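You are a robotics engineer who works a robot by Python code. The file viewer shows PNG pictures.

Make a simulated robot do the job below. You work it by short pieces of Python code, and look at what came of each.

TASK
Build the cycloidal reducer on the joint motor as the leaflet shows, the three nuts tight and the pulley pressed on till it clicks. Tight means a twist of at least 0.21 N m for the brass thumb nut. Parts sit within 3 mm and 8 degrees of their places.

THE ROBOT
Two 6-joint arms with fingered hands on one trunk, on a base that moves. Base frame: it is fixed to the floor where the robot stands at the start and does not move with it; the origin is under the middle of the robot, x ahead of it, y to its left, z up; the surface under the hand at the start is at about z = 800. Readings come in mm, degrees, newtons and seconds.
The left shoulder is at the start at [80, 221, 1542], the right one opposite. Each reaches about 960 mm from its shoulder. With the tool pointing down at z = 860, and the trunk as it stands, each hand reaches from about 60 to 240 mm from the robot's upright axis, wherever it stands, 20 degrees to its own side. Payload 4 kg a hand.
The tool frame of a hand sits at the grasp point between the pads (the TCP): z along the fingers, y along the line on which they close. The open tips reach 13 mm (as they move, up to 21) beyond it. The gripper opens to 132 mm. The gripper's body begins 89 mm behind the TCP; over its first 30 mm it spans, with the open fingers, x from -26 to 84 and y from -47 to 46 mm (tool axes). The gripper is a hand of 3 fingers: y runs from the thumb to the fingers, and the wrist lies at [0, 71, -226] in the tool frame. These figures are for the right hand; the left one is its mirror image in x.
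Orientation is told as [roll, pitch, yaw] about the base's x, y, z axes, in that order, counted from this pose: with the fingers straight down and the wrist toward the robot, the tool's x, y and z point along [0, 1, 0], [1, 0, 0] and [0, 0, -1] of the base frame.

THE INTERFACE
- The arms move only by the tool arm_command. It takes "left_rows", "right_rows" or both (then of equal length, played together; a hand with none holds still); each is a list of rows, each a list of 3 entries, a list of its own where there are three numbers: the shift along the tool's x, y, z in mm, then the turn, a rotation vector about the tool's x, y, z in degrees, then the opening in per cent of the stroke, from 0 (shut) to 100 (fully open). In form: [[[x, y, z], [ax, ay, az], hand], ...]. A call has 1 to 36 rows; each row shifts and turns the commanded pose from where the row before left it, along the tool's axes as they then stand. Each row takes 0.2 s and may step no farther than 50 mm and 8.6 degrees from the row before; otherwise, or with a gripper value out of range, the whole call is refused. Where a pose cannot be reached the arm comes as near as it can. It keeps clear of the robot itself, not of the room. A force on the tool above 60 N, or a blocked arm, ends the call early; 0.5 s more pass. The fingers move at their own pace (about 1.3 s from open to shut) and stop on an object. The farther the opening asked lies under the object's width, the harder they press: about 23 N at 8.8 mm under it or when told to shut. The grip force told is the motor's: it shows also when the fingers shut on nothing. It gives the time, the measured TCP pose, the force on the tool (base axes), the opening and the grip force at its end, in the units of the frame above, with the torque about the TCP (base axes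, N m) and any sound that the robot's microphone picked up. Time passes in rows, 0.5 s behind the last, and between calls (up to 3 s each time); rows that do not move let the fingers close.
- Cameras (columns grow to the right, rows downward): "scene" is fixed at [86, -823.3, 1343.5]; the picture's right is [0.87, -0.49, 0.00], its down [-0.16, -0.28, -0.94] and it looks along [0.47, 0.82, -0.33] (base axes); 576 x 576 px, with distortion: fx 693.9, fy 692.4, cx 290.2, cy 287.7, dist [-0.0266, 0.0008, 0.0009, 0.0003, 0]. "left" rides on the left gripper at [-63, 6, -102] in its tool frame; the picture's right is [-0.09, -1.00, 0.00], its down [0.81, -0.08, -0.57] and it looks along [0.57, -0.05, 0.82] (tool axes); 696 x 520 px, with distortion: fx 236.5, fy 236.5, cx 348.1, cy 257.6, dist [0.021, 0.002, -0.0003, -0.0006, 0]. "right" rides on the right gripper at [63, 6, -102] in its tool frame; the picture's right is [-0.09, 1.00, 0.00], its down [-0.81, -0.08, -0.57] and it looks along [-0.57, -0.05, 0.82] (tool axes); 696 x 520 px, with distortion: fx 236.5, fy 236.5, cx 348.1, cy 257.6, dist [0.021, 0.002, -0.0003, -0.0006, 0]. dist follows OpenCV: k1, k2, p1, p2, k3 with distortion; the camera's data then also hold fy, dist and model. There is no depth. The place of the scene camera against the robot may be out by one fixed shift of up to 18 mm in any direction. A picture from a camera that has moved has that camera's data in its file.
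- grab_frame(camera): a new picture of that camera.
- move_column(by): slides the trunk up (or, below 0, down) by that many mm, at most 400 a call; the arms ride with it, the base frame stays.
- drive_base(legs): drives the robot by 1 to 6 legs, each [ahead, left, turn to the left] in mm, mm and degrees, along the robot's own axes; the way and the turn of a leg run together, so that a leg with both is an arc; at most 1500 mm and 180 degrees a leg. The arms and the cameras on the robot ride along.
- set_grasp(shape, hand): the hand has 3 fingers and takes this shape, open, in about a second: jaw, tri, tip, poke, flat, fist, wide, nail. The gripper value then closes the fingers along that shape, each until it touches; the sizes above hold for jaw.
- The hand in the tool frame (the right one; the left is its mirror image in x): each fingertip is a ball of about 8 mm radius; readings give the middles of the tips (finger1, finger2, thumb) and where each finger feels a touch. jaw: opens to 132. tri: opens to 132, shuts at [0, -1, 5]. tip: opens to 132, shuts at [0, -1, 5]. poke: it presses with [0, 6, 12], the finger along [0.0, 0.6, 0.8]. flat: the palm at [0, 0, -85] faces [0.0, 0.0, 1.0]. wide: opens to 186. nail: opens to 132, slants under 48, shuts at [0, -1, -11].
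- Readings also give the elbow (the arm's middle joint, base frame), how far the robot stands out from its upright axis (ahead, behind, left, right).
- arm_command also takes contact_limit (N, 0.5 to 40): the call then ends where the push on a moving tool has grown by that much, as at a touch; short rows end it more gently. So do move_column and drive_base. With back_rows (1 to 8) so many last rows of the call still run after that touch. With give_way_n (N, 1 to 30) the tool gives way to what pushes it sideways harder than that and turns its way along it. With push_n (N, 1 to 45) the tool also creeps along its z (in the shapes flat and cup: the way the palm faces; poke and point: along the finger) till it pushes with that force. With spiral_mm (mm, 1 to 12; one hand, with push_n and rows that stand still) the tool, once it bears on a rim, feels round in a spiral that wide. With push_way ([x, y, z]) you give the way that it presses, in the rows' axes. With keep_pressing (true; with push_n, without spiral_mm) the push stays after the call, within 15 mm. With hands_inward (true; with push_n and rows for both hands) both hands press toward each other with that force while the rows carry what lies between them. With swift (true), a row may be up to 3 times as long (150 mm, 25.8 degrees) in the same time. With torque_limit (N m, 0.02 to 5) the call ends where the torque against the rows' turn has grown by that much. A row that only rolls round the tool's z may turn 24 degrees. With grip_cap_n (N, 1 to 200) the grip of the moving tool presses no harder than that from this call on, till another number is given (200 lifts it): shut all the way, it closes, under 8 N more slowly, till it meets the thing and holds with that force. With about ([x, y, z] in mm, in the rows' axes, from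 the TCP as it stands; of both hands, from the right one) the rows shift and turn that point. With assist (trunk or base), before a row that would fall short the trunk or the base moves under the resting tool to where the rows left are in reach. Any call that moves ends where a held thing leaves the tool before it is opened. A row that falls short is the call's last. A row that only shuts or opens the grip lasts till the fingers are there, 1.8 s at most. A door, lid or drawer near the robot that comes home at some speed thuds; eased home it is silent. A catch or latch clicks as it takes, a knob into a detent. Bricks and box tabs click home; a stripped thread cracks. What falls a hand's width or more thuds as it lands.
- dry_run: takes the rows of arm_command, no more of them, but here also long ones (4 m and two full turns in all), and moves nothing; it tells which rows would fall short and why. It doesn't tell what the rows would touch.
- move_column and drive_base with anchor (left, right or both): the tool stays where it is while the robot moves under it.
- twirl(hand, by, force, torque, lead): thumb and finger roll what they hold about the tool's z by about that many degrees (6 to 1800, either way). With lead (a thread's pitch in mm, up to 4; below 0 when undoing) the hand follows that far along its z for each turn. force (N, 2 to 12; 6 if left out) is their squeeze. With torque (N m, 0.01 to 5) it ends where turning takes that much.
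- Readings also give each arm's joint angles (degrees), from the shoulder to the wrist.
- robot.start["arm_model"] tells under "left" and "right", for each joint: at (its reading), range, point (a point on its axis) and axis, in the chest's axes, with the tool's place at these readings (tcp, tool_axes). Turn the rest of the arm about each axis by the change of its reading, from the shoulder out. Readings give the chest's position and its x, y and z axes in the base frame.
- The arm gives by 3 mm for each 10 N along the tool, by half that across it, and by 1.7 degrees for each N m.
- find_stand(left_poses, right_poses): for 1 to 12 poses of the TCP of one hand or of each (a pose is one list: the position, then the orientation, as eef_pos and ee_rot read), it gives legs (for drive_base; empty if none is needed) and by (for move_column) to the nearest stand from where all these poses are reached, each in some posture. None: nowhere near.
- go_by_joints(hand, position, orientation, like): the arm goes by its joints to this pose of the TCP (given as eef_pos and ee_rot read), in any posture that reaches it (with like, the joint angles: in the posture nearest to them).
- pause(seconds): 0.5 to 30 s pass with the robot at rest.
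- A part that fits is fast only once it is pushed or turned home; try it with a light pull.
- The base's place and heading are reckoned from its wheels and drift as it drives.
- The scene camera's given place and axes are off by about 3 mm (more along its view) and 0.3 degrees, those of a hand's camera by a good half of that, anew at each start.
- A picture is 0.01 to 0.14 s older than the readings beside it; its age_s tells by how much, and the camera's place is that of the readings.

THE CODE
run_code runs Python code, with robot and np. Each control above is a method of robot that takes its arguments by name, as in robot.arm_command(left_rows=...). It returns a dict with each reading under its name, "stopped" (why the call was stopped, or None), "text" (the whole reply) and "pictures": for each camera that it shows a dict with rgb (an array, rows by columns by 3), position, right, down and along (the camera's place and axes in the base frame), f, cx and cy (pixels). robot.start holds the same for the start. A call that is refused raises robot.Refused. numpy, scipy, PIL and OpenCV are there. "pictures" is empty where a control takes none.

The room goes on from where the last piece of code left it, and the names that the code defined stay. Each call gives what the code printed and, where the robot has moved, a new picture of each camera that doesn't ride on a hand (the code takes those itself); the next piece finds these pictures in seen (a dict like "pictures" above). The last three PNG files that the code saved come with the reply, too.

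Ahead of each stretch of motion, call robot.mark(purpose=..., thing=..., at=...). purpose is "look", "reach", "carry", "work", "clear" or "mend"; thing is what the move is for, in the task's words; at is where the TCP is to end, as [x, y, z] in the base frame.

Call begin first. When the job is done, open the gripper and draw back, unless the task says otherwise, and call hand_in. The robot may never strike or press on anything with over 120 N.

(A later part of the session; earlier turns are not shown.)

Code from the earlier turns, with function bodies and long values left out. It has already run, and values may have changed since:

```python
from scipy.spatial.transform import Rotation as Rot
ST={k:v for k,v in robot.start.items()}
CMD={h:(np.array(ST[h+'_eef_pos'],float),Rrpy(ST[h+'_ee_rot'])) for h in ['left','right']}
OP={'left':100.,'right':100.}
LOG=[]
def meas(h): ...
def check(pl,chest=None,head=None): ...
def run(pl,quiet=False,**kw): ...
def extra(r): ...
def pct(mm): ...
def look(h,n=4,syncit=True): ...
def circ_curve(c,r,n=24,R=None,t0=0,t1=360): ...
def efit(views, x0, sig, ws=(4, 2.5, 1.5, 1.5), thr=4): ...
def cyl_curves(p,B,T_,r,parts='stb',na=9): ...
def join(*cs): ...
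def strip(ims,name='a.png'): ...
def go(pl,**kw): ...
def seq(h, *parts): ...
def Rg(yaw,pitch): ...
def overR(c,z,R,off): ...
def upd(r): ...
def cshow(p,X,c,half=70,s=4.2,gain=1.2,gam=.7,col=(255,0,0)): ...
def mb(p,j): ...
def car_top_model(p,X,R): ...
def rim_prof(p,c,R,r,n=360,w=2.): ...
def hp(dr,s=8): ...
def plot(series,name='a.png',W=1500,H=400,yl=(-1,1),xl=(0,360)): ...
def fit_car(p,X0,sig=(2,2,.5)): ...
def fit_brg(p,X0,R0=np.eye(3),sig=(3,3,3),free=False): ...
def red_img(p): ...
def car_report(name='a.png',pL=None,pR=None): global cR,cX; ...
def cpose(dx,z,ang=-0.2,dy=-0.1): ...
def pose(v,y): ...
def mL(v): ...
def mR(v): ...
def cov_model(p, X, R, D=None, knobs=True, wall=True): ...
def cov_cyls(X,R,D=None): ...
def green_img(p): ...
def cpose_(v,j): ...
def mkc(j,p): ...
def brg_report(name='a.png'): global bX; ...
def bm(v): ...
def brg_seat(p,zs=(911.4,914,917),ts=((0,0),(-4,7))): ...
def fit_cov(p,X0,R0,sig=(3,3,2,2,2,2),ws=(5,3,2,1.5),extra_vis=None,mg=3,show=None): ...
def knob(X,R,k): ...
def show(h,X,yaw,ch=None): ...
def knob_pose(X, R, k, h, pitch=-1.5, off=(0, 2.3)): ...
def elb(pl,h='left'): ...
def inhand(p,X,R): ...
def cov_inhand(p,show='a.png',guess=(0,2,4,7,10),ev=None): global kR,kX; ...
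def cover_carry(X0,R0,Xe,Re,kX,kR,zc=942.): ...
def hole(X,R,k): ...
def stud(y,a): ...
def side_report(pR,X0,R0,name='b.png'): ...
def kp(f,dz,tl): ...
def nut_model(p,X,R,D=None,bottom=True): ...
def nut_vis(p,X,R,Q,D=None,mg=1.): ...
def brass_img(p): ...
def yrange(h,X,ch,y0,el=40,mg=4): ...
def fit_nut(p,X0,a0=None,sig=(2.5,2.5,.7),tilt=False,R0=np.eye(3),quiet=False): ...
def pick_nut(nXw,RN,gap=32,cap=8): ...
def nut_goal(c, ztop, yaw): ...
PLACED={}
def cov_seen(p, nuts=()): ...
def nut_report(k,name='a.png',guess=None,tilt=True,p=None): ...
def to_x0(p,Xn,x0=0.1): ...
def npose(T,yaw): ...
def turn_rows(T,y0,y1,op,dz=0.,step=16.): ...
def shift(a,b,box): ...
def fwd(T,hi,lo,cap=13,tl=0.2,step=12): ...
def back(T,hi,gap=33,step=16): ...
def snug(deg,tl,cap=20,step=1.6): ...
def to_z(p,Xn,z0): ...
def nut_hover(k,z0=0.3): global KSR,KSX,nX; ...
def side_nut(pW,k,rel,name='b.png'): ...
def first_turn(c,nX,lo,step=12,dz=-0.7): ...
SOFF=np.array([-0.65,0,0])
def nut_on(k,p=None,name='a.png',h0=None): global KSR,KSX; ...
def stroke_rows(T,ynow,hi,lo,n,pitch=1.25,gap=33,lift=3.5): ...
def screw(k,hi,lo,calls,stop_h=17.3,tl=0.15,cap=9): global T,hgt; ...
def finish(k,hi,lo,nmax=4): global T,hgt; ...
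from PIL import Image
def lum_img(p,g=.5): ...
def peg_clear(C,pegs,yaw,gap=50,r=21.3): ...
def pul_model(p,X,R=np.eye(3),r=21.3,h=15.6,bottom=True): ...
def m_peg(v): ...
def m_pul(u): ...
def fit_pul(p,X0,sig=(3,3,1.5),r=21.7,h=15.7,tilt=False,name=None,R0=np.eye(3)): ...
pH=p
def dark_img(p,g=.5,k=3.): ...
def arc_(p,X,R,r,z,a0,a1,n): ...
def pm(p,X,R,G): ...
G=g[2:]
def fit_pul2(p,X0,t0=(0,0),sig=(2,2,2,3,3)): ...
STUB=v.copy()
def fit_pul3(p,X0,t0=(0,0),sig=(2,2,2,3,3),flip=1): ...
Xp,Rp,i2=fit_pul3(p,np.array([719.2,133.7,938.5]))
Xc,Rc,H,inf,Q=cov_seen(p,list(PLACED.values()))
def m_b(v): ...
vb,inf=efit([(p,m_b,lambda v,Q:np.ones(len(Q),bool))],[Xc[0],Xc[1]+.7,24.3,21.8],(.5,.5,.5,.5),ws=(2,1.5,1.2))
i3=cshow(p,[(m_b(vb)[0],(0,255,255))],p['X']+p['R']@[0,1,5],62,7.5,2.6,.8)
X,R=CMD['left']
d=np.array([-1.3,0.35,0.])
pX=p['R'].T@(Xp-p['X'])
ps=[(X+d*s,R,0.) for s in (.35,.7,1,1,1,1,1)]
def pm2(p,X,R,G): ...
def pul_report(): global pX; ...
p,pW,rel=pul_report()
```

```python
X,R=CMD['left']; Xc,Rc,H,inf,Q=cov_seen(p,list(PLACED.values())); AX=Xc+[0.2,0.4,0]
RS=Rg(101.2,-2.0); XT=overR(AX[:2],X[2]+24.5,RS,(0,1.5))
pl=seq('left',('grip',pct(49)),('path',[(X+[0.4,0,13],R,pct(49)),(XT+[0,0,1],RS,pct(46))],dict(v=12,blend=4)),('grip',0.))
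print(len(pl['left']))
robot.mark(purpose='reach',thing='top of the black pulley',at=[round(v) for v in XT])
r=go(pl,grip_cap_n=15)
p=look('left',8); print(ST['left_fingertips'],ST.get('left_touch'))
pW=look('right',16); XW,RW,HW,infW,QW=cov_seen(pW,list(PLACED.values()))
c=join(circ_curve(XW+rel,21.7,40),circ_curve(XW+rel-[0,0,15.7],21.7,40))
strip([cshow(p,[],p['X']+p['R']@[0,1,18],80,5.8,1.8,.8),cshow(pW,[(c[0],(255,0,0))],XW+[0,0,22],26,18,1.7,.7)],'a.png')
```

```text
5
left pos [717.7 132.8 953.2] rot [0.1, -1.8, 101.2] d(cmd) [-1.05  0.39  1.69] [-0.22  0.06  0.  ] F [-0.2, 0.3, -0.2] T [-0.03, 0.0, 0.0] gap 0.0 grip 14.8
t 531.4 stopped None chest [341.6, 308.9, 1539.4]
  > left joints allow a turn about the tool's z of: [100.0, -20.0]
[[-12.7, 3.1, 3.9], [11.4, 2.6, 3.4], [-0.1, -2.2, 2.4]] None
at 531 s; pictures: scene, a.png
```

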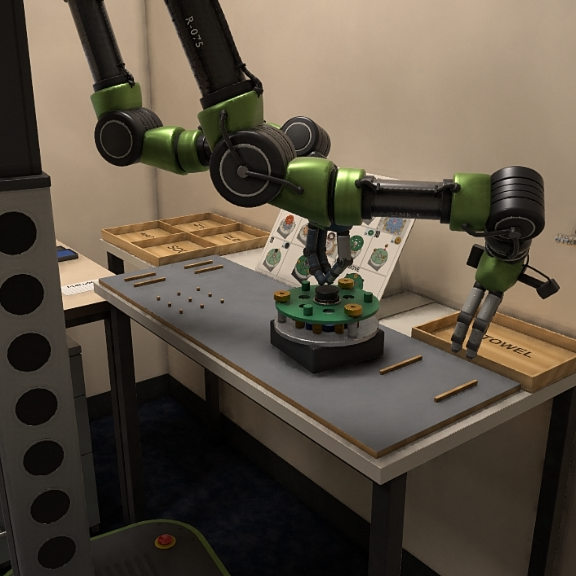

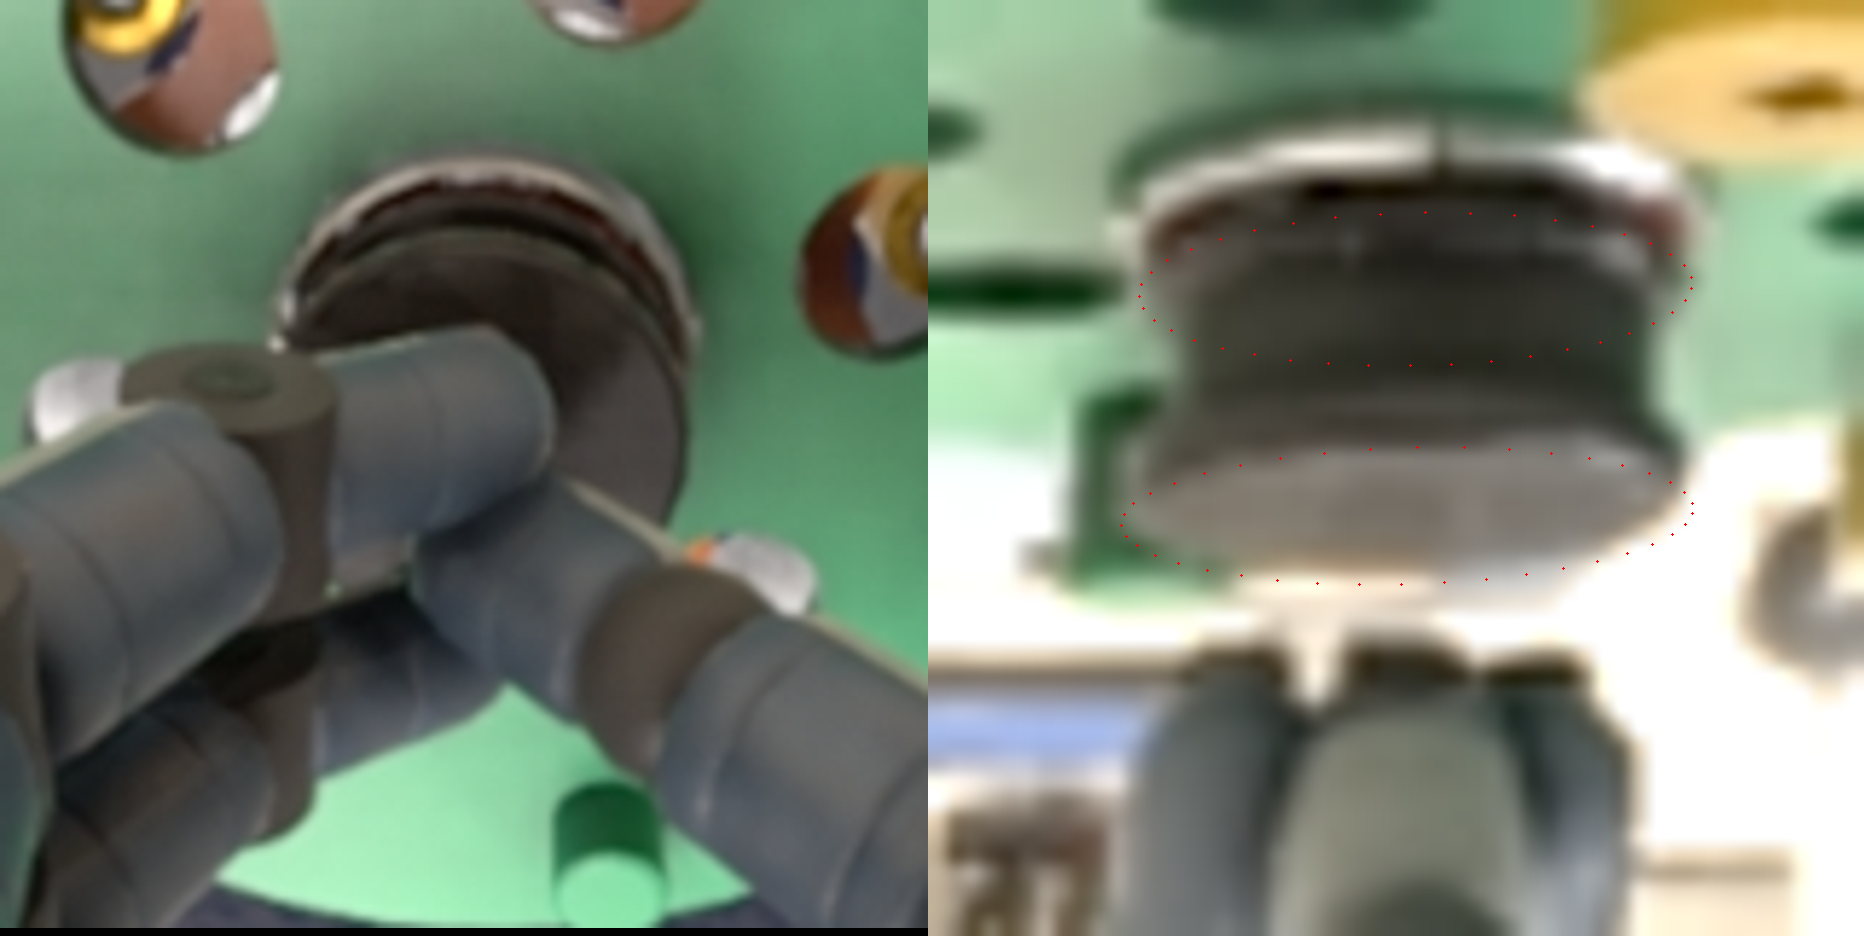

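```python
X,R=CMD['left']; d=np.array([0.9,-0.5,0])
ps=[(X+d*min(1,i/2)+[0,0,-z],R,0.) for i,z in enumerate((3,6,8,9.5,11,12.5,14),1)]
robot.mark(purpose='work',thing='black pulley',at=[718,133,941])
r=go({'left':ps},contact_limit=4,grip_cap_n=20); print(ST.get('left_touch'))
X,R=CMD['left']
r=run({'left':[(X,R,0.)]*7},push_n=20); extra(r); print(r['text'])
def side_pul(name='a.png'):
    pW=look('right',20); XW,RW,HW,infW,QW=cov_seen(pW,list(PLACED.values()))
    c=join(circ_curve(XW+[0.2,.4,23],21.7,40),circ_curve(XW+[0.2,.4,23-15.7],21.7,40))
    im=cshow(pW,[(c[0],(255,0,0))],XW+[0,0,22],26,18,1.7,.7); return pW,im
pW,im=side_pul(); p=look('left',8); strip([cshow(p,[],p['X']+p['R']@[0,1,18],80,5.8,1.8,.8),im],'a.png')
```

```text
left pos [720.4 131.4 942.1] rot [0.1, -1.8, 101.2] d(cmd) [0. 0. 0.] [0. 0. 0.] F [-0.2, 0.4, -0.2] T [0.01, 0.01, 0.01] gap 0.0 grip 19.9
t 533.4 stopped stopped in row 7 (left hand): the force on the tool changed by as much as was asked; the commanded pose now lies on the row's line, as far along as the tool got chest [341.7, 308.6, 1539.3]
  > left joints allow a turn about the tool's z of: [100.0, -20.0]
  > heard: snap
  > stopped in row 7 (left hand): the force on the tool changed by as much as was asked; the commanded pose now lies on the row's line, as far along as the tool got
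None
left pos [719.5 133.8 941.9] rot [0.0, -1.6, 101.4] d(cmd) [0. 0. 0.] [0. 0. 0.] F [-2.3, 6.2, 18.5] T [0.06, -0.01, 0.01] gap 0.0 grip 19.9
t 535.1 stopped None chest [339.3, 311.5, 1540.8]
  > left joints allow a turn about the tool's z of: [110.0, -20.0]
time_s: 535.1
left_eef_pos: [719.5, 133.8, 941.9]
left_ee_rot: [0.0, -1.6, 101.4]
left_ft_force: [-2.3, 6.2, 18.5]
left_mean force: [-1.6, 4.68, 17.12]
left_wrist_torque: [0.06, -0.01, 0.01]
left_finger_gap: 0.0
left_gripper_force: 19.9
left_shape: tip
left_fingertips: [[-11.5, 1.9, 2.8], [11.8, 1.8, 3.6], [0.4, -1.6, 1.4]]
left_joint angles: [-49.6, 9.5, 0.0, 85.6, 20.1, -61.9, 146.5]
left_elbow: [481.5, 454.8, 1175.3]
right_eef_pos: [801.6, -139.5, 924.4]
right_ee_rot: [-13.6, -0.8, -150.2]
right_ft_force: [-0.6, -0.8, 0.0]
right_mean force: [-0.05, 0.17, -0.12]
right_wrist_torque: [0.0, -0.04, 0.0]
right_finger_gap: 69.9
right_gripper_force: 0.0
right_shape: tip
right_fingertips: [[11.8, 43.5, 4.8], [-12.2, 42.9, 5.0], [-0.4, -42.5, 3.8]]
right_joint angles: [41.7, 13.6, 0.0, 76.1, 41.0, -88.0, 112.9]
right_elbow: [513.9, 7.1, 1188.3]
left joints allow a turn about the tool's z of: [110.0, -20.0]
trunk travel left (down, up): [-793.0, 47.0]
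robot x, y, heading: [337.8, 311.7, 0.4]
stands out: [537.0, 290.0, 322.0, 598.0]
chest position: [339.3, 311.5, 1540.8]
chest axes: [[1.0, 0.0045, -0.0003], [-0.0045, 1.0, 0.0001], [0.0003, -0.0001, 1.0]]
at 535 s; pictures: scene, a.png
```

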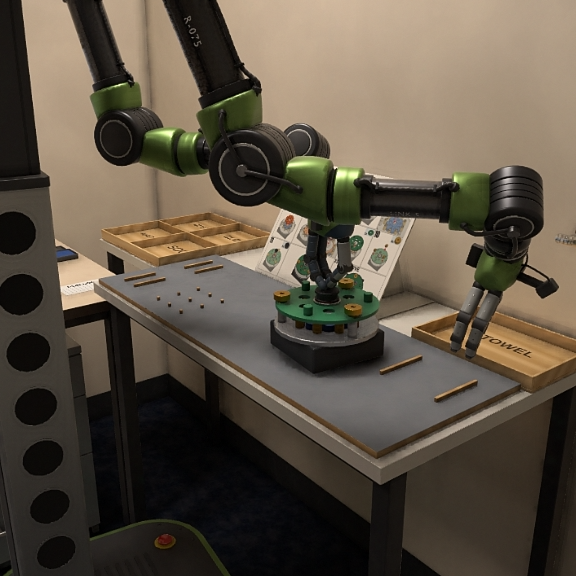

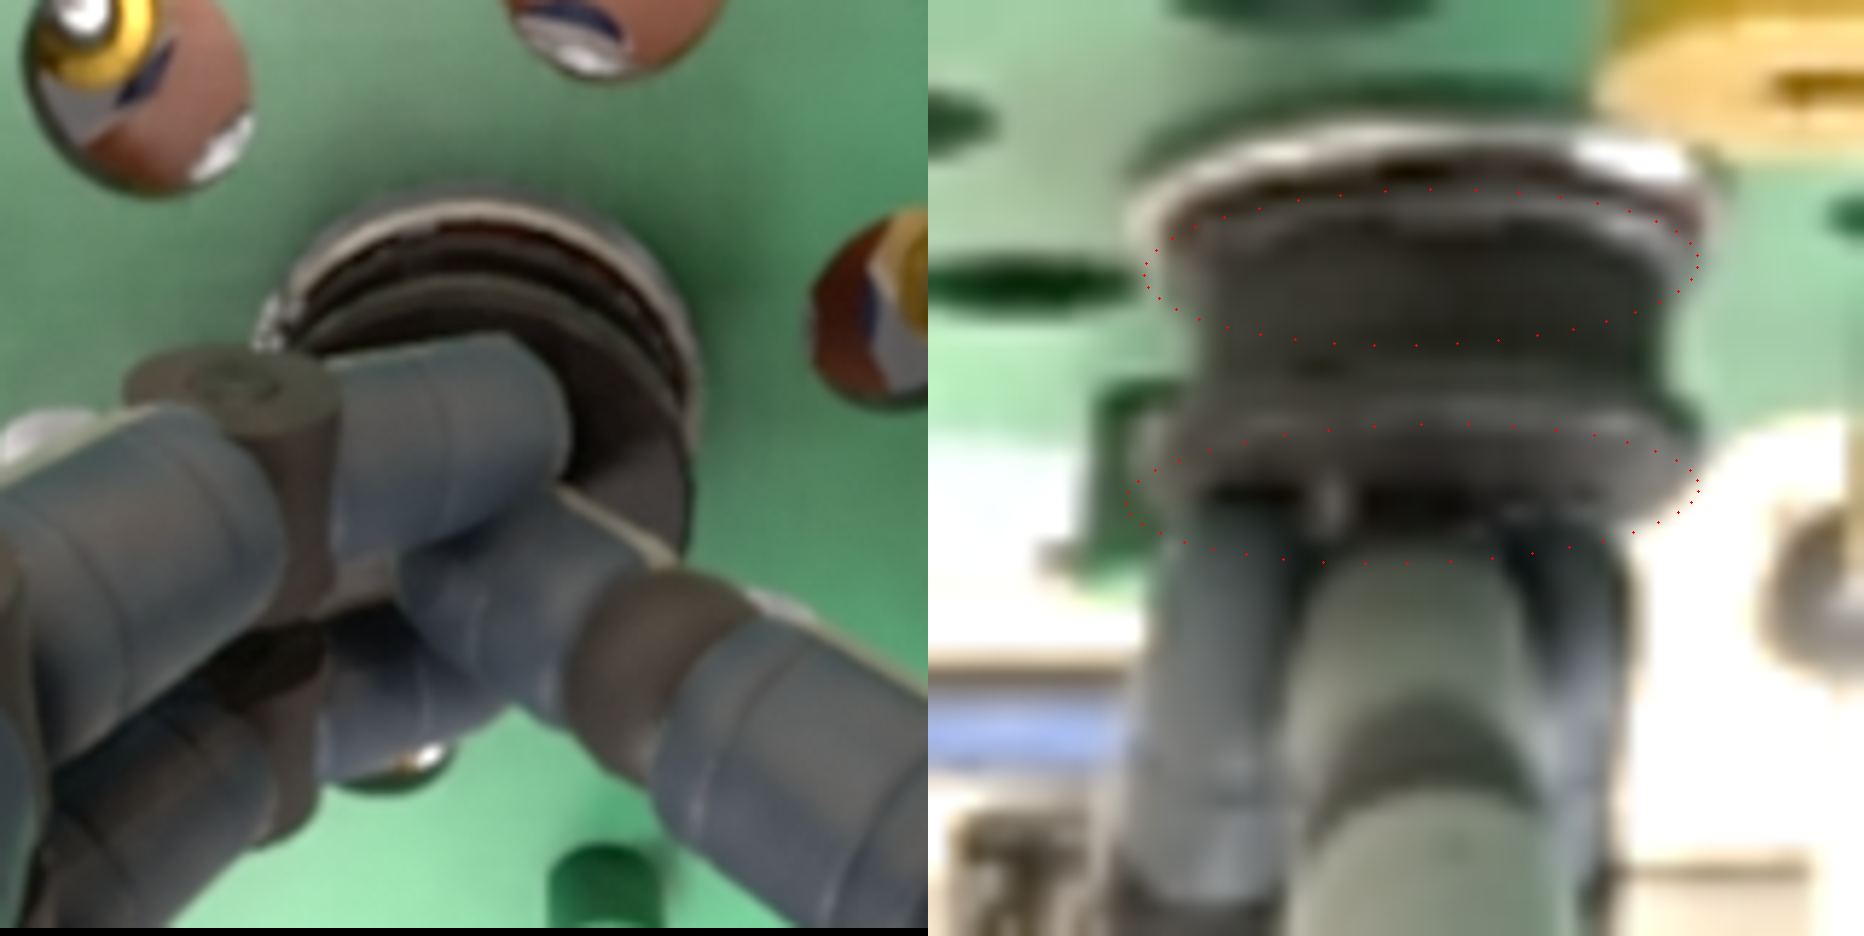

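```python
X,R=meas('left'); CMD['left']=(X,R)
Xc,Rc,H,inf,Q=cov_seen(p,list(PLACED.values())); print(Xc,inf['n'],inf['med'],p['X'],X); AX=Xc+[0.2,0.4,0]+(X-p['X'])
RG=Rg(101.2,-1.0); XG=overR(AX[:2],AX[2]+22.6,RG,(0,1.0))
pl=seq('left',('path',[(X+[0,0,8],R,0.)],dict(v=8)),('grip',pct(53)),('path',[(XG+[0,0,15],RG,pct(53)),(XG,RG,pct(53))],dict(v=9,blend=3)))
robot.mark(purpose='reach',thing='black pulley, for the pull check',at=[round(v) for v in XG])
r=go(pl,grip_cap_n=9)
p=look('left',8); Xp,Rp,i2=fit_pul2(p,np.r_[AX[:2],AX[2]+21.7]); Xc,Rc,H,inf,Q=cov_seen(p,list(PLACED.values())); print('pulley-cover',Xp-Xc,ST['left_fingertips'],ST.get('left_touch'))
pW,im=side_pul(); strip([i2,im],'a.png')
```

```text
[717.86 133.85 906.67] 185 0.16 [719.78 132.72 941.86] [719.5 133.8 941.9]
left pos [717.3 133.5 922.1] rot [0.1, -1.1, 101.4] d(cmd) [-0.69 -0.78 -7.22] [0.08 0.12 0.2 ] F [-0.7, 0.8, 1.9] T [-0.1, -0.02, -0.04] gap 53.2 grip 0.1
t 537.7 stopped None chest [340.6, 308.7, 1540.7]
  > left joints allow a turn about the tool's z of: [120.0, -20.0]
pulley [718.41 135.1  928.95  -5.56   0.15] 67 0.28 [0.14 0.08 0.3  0.47 0.47] in tool [-0.86  1.99 -6.37]
pulley-cover [-0.04  1.82 22.38] [[-11.7, 35.0, 5.5], [12.5, 34.4, 4.3], [-0.1, -35.5, 4.1]] None
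at 538 s; pictures: scene, a.png
```

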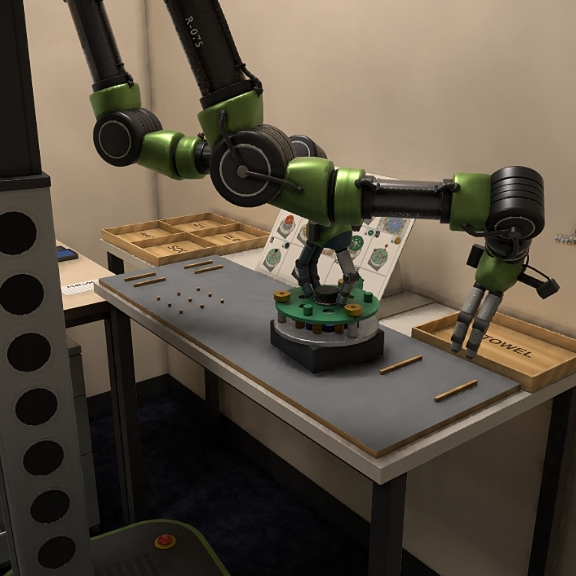

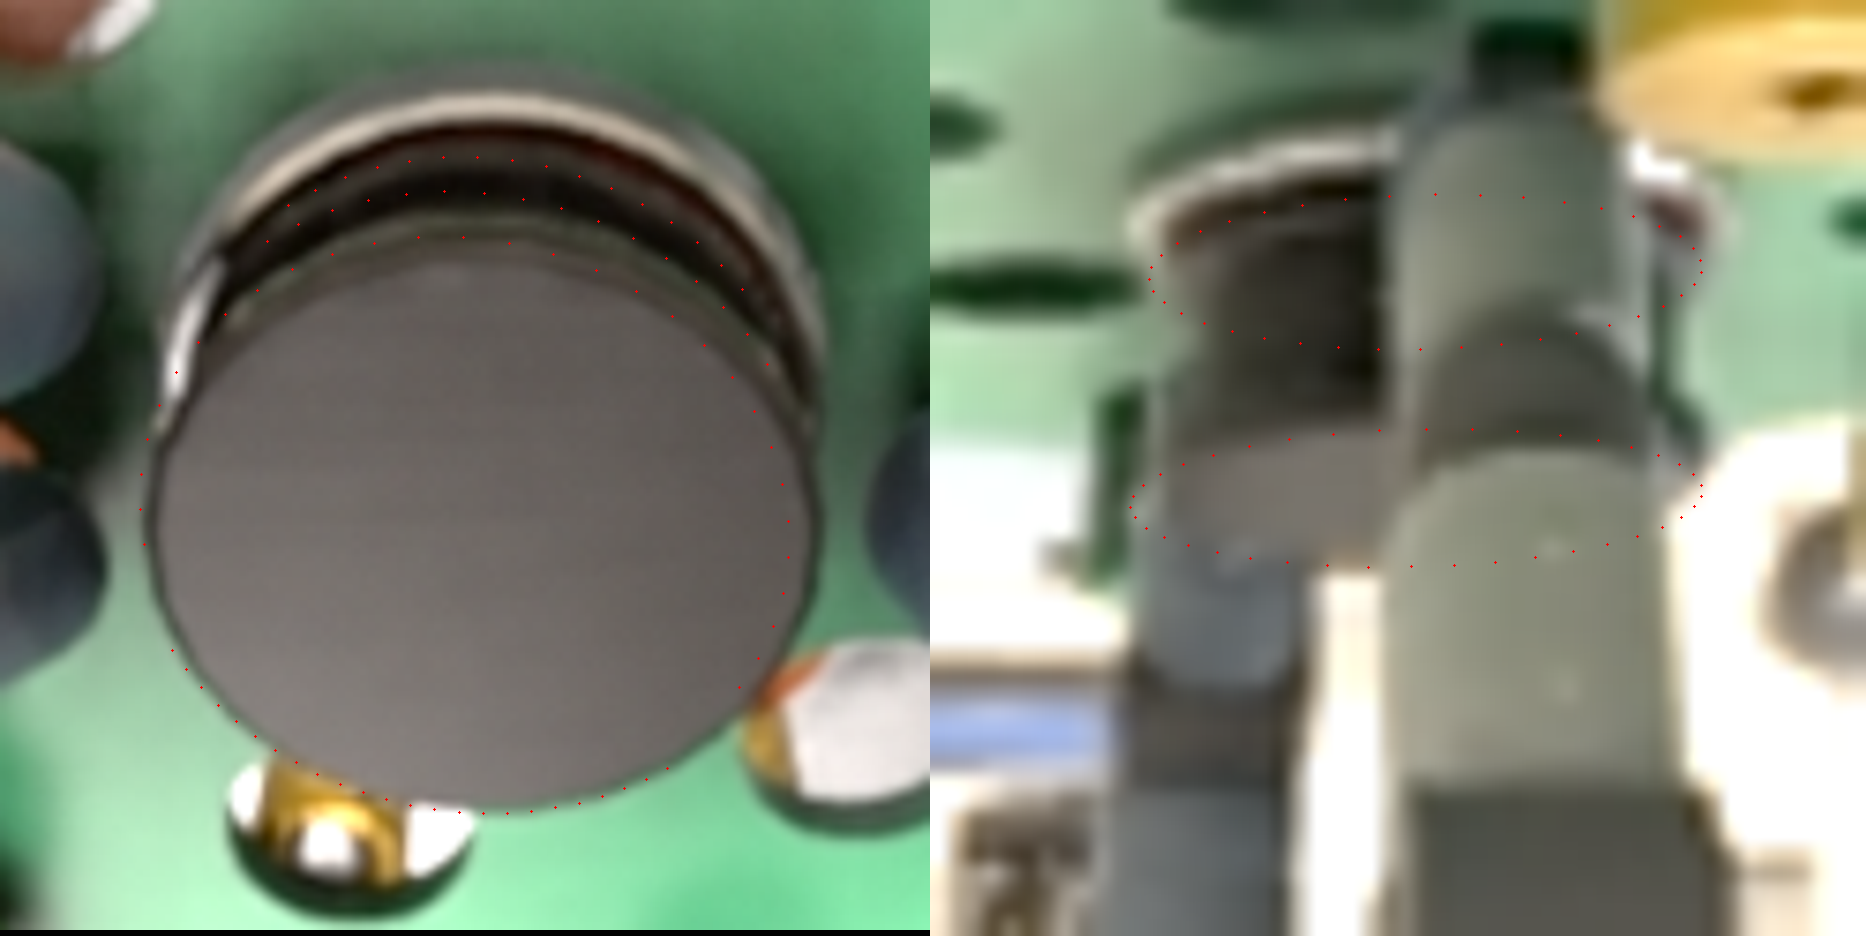

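```python
X,R=CMD['left']; XG=overR((Xc+[0.2,0.4,0])[:2],Xc[2]+21.8,R,(0,1.0))
robot.mark(purpose='work',thing='black pulley, light pull check',at=[round(v) for v in XG+[0,0,2]])
r=go({'left':[((X+XG)/2,R,OP['left']),(XG,R,OP['left']),(XG,R,OP['left']),(XG,R,0.)]},grip_cap_n=9)
print(ST['left_fingertips'],ST.get('left_touch'))
p0=look('left',8,syncit=False); Xp0,Rp0,i0=fit_pul3(p0,np.r_[Xc[:2]+[.2,.4],Xc[2]+22]); Xc0,*_=cov_seen(p0,list(PLACED.values())); print('before pull',Xp0-Xc0,'tcp over cover',p0['X'][2]-Xc0[2])
X,R=CMD['left']
r=go({'left':[(X+[0,0,z],R,0.) for z in (.6,1.2,1.8,2.4,2.4,2.4,2.4)]},contact_limit=7)
print(ST.get('left_mean force'),ST['left_fingertips'],ST.get('left_touch'))
p=look('left',8,syncit=False); Xp,Rp,i2=fit_pul3(p,np.r_[Xc[:2]+[.2,.4],Xc[2]+22]); Xc1,*_=cov_seen(p,list(PLACED.values())); print('in pull',Xp-Xc1,'tcp over cover',p['X'][2]-Xc1[2])
pW,im=side_pul(); strip([i2,im],'a.png')
```

```text
left pos [718.6 132.8 925.9] rot [0.1, -1.2, 101.4] d(cmd) [-0.27  0.18 -2.47] [ 0.09 -0.    0.05] F [0.7, -0.5, -0.8] T [0.01, -0.01, 0.03] gap 33.4 grip 8.9
t 540.4 stopped None chest [342.0, 308.6, 1541.4]
  > left joints allow a turn about the tool's z of: [110.0, -20.0]
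[[-12.4, 24.3, 5.3], [12.4, 24.7, 5.2], [-0.9, -24.9, 3.2]] [[-9.0, 20.0, 3.1], [9.6, 20.7, 1.7], [-0.1, -19.4, 1.8]]
pulley [719.54 133.84 930.79  -0.14   1.15] 78 0.33 [0.1  0.1  0.22 0.61 0.35] in tool [-0.72  0.86 -4.45]
before pull [ 1.28  0.49 24.17] tcp over cover 19.7078279927033
left pos [718.4 132.3 926.9] rot [0.2, -1.3, 101.3] d(cmd) [-0.47 -0.32 -3.87] [ 0.17  0.11 -0.05] F [0.5, 0.0, -6.6] T [0.06, 0.02, -0.01] gap 32.9 grip 9.2
t 542.0 stopped None chest [342.5, 308.3, 1541.4]
  > left joints allow a turn about the tool's z of: [110.0, -20.0]
[-0.02, -0.47, -6.78] [[-11.7, 23.3, 4.8], [12.0, 23.9, 5.8], [-0.1, -24.7, 4.2]] [[-8.8, 20.0, 2.3], [9.7, 21.6, 2.2], [-0.4, -20.2, 0.1]]
pulley [718.55 133.61 928.76  -1.95   1.84] 83 0.23 [0.11 0.08 0.28 0.65 0.31] in tool [-0.24  1.31 -1.28]
in pull [ 0.72  0.77 22.35] tcp over cover 21.04330276551775
at 542 s; pictures: scene, a.png
```

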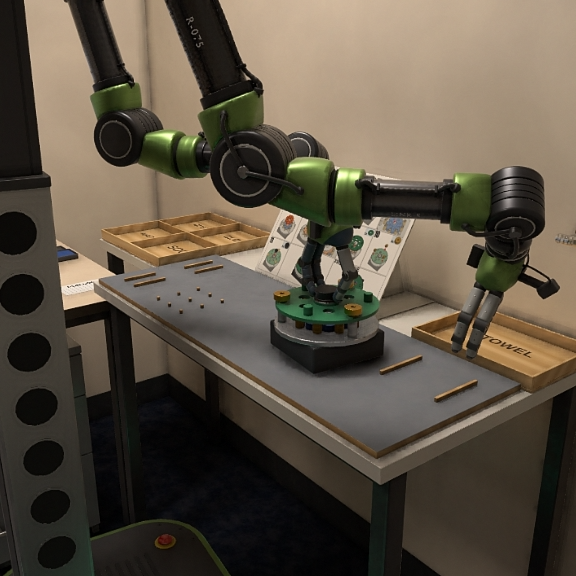

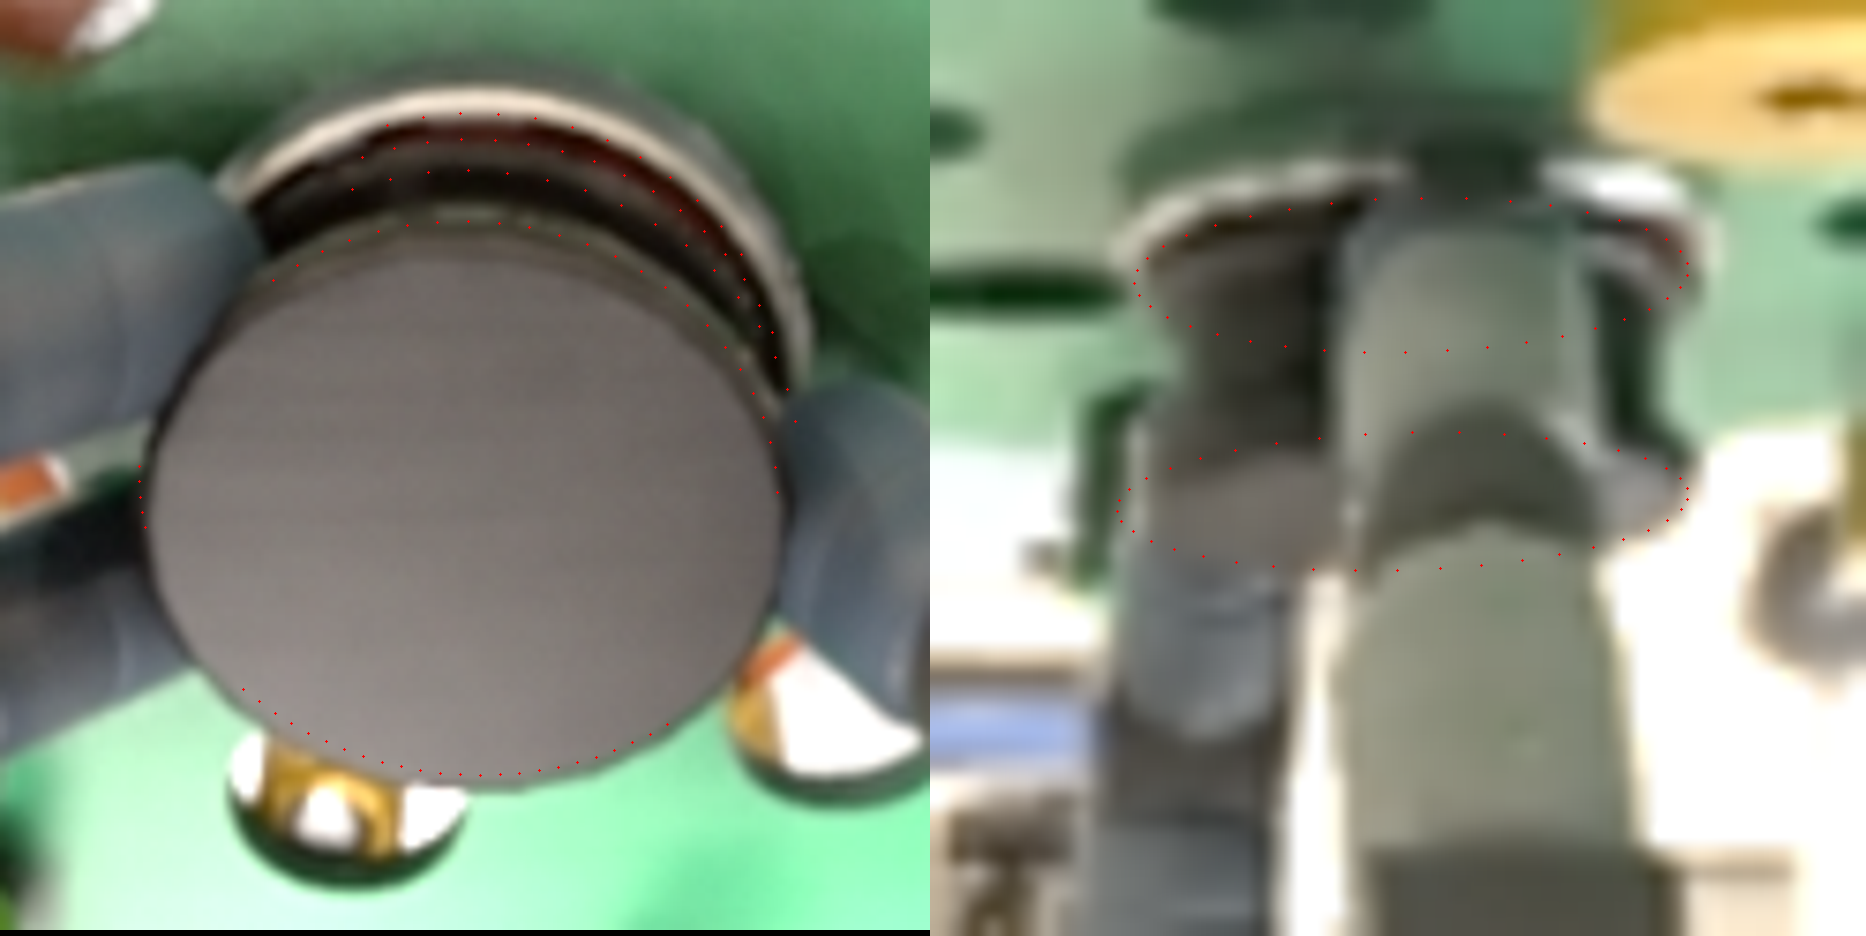

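```python
X,R=CMD['left']
X1=X-[0,0,3.6]
robot.mark(purpose='clear',thing='black pulley',at=[690,290,1010])
pl=seq('left',('path',[(X1,R,0.)],dict(v=2)),('grip',pct(54)),('path',[(X1+[0,0,45],R,pct(58)),((690,290,1010),Rg(85,-1),pct(90))],dict(v=32,blend=25)))
check(pl); print(elb(pl))
r=go(pl,grip_cap_n=9); print(r['text'][-300:])
p=look('left',8); pW,im=side_pul()
strip([cshow(pW,[],np.array([720,133.5,895.]),80,6.5,1.4,.7),im],'a.png')
Image.fromarray(np.clip(p['rgb'],0,255).astype('uint8')).resize((1392,1040),Image.LANCZOS).save('b.png')
```

```text
left 11 margins [27, 27, 27, 26, 25, 30, 34, 35, 31, 28, 26] end q [-31.93  -7.09 115.27  34.37 -88.63 122.  ]
[130, 130, 130, 130, 128, 123, 119, 115, 112, 110, 108]
left pos [ 690.7  288.8 1009.5] rot [-0.2, -1.1, 84.7] d(cmd) [ 0.7 -1.2 -0.5] [ 0.08 -0.21 -0.3 ] F [0.2, -0.2, -0.3] T [0.03, 0.0, 0.0] gap 89.6 grip 0.0
t 545.5 stopped None chest [341.7, 308.8, 1541.0]
  > left joints allow a turn about the tool's z of: [40.0, -40.0]
s allow a turn about the tool's z of: [40.0, -40.0]
trunk travel left (down, up): [-793.0, 47.0]
robot x, y, heading: [337.9, 311.7, 0.4]
stands out: [537.0, 290.0, 318.0, 599.0]
chest position: [341.7, 308.8, 1541.0]
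chest axes: [[1.0, 0.0045, -0.0017], [-0.0045, 1.0, 0.001], [0.0017, -0.001, 1.0]]
at 546 s; pictures: scene, a.png, b.png
```

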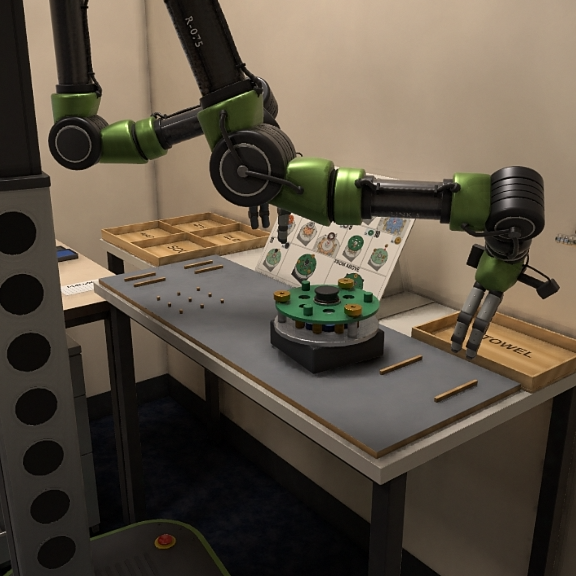

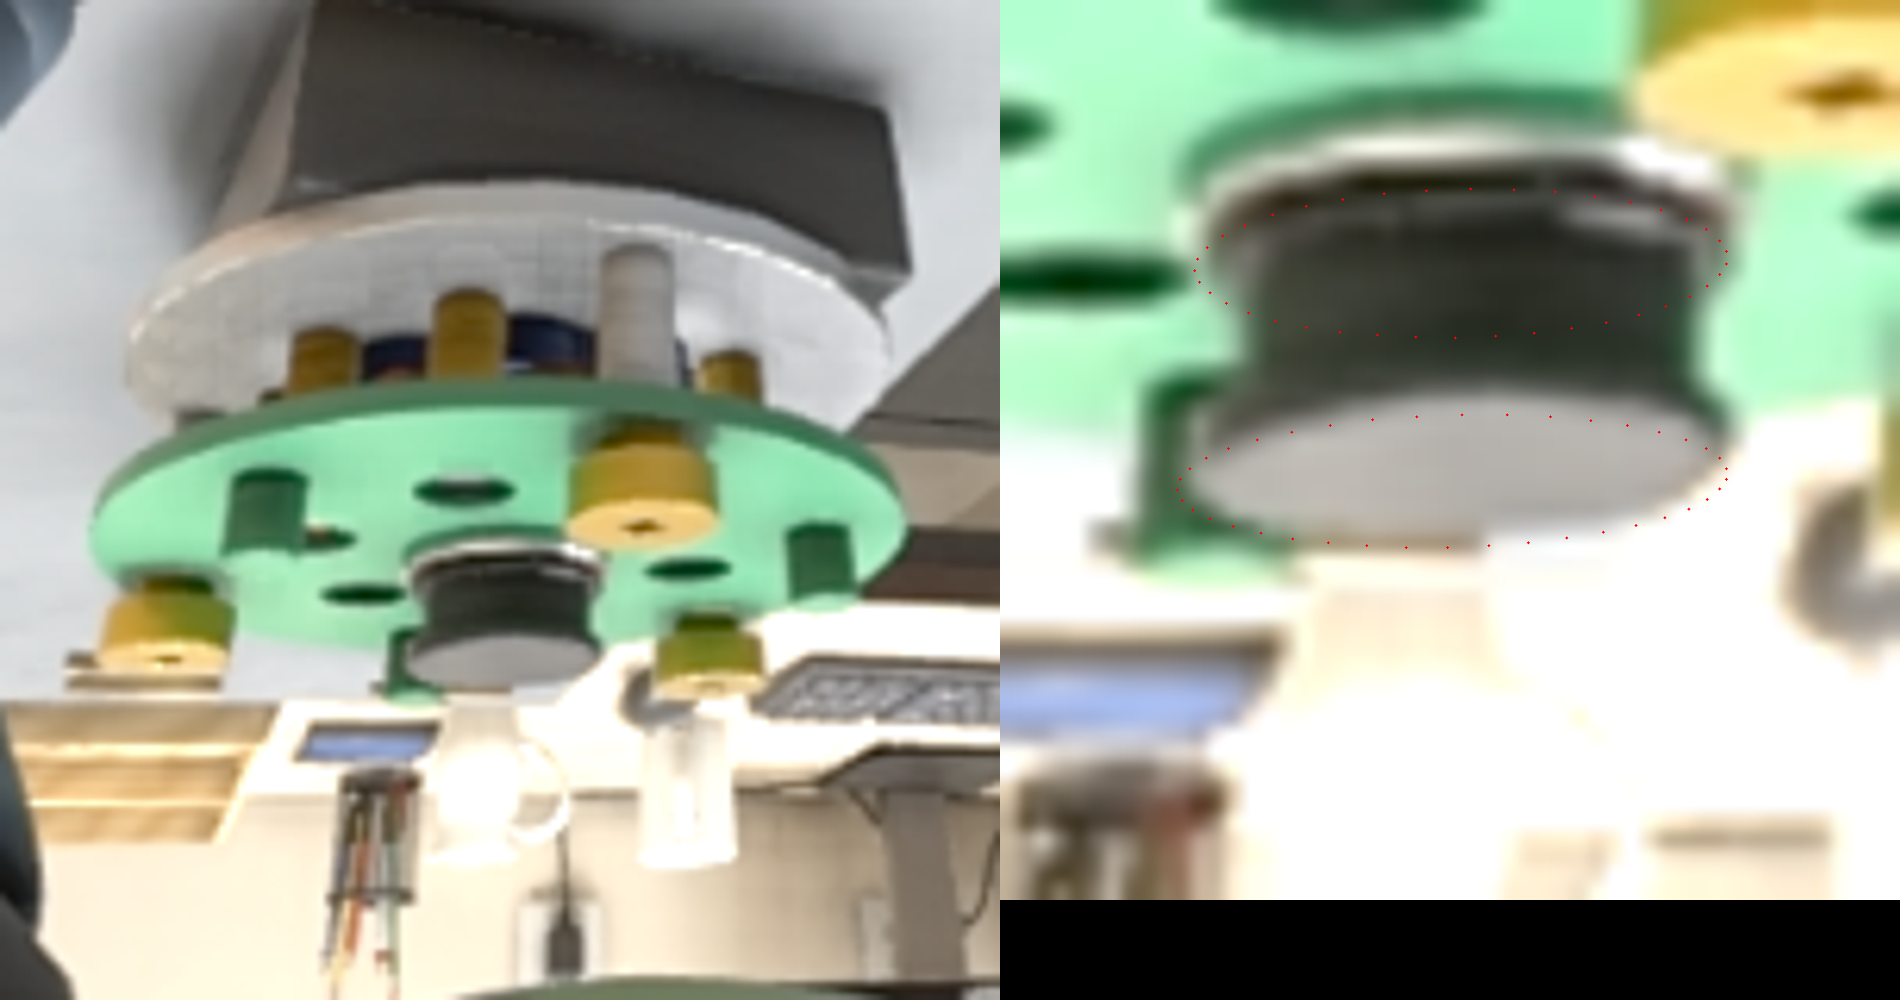

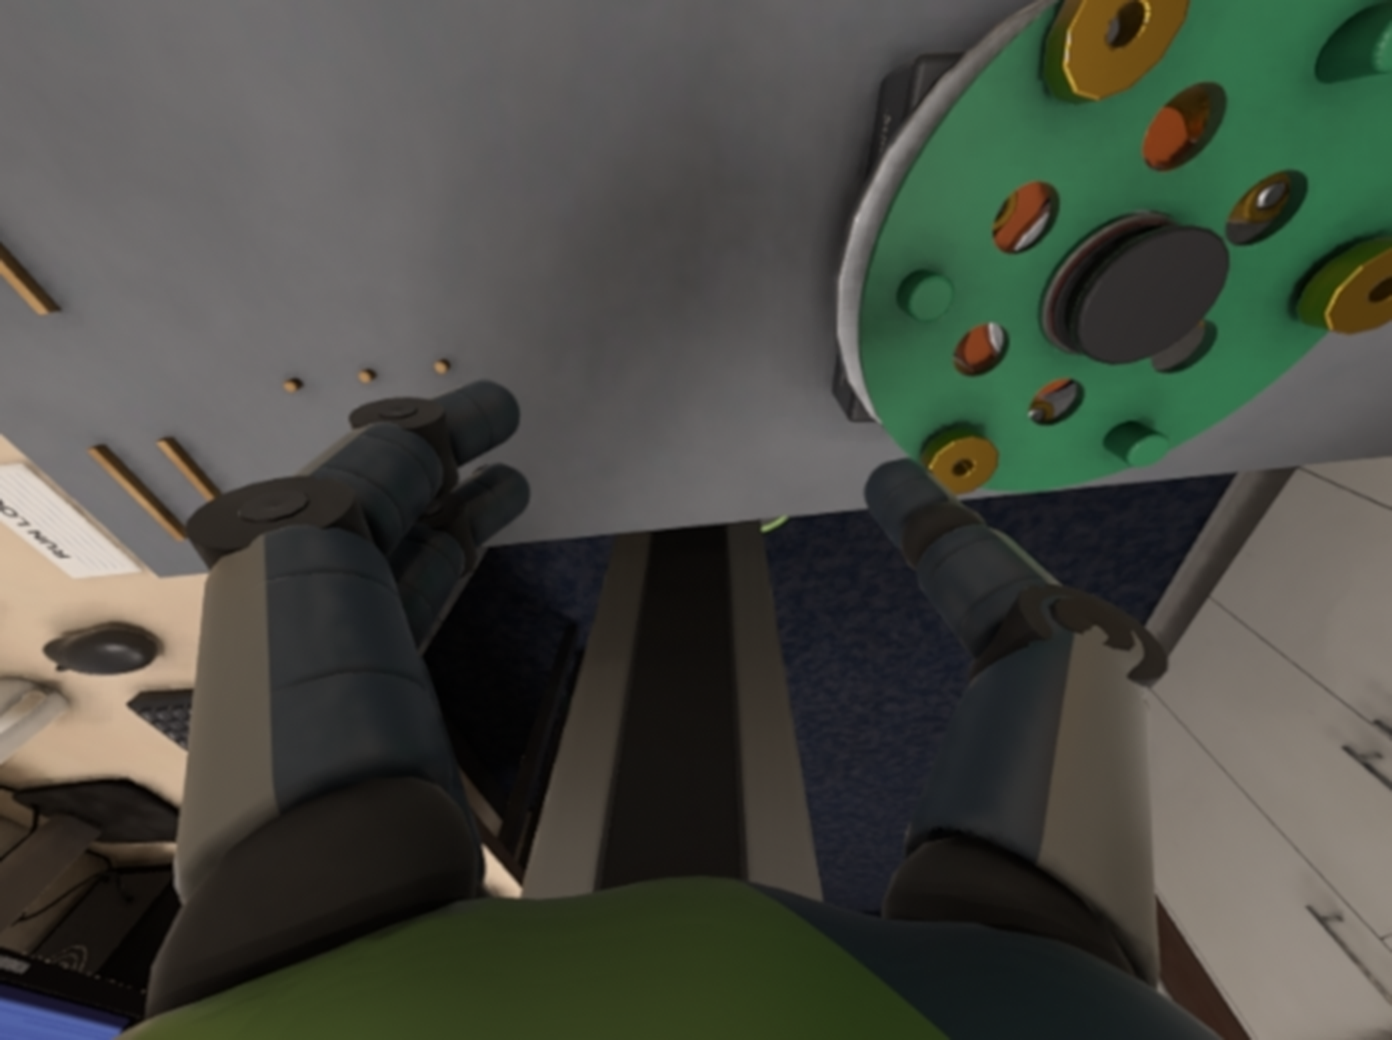

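```python
XW,RW,HW,infW,QW=cov_seen(pW,list(PLACED.values()))
cs=[]
for k in 'LRF':
    Tn=HW[k]+SOFF+[0,0,16.2]; cs+= [circ_curve(Tn,14.6,24)]
cs+=[circ_curve(XW+[0.2,.4,21.6],21.2,40)]
im=cshow(pW,[(join(*cs)[0],(255,0,0))],XW+[0,0,5],70,10,1.2,.8).rotate(180); im.crop((0,350,1400,1050)).save('a.png')
s0=robot.start['pictures']['scene']['rgb']; s1=robot.grab_frame(camera='scene'); s1=(s1['pictures']['scene'] if 'pictures' in s1 else s1)['rgb']
strip([Image.fromarray(s[150:500]).resize((950,577),Image.LANCZOS) for s in (s0,s1)],'b.png')
Image.fromarray(s1[235:385,250:410]).resize((1120,1050),Image.LANCZOS).save('c.png')
print([(l['time_s'],[x for x in l['text'].split('\n') if x.startswith('heard')]) for l in LOG if 'heard' in l.get('text','')])
```

```text
[(187.5, ['heard: thud']), (533.4, ['heard: snap'])]
at 546 s; pictures: a.png, b.png, c.png
```

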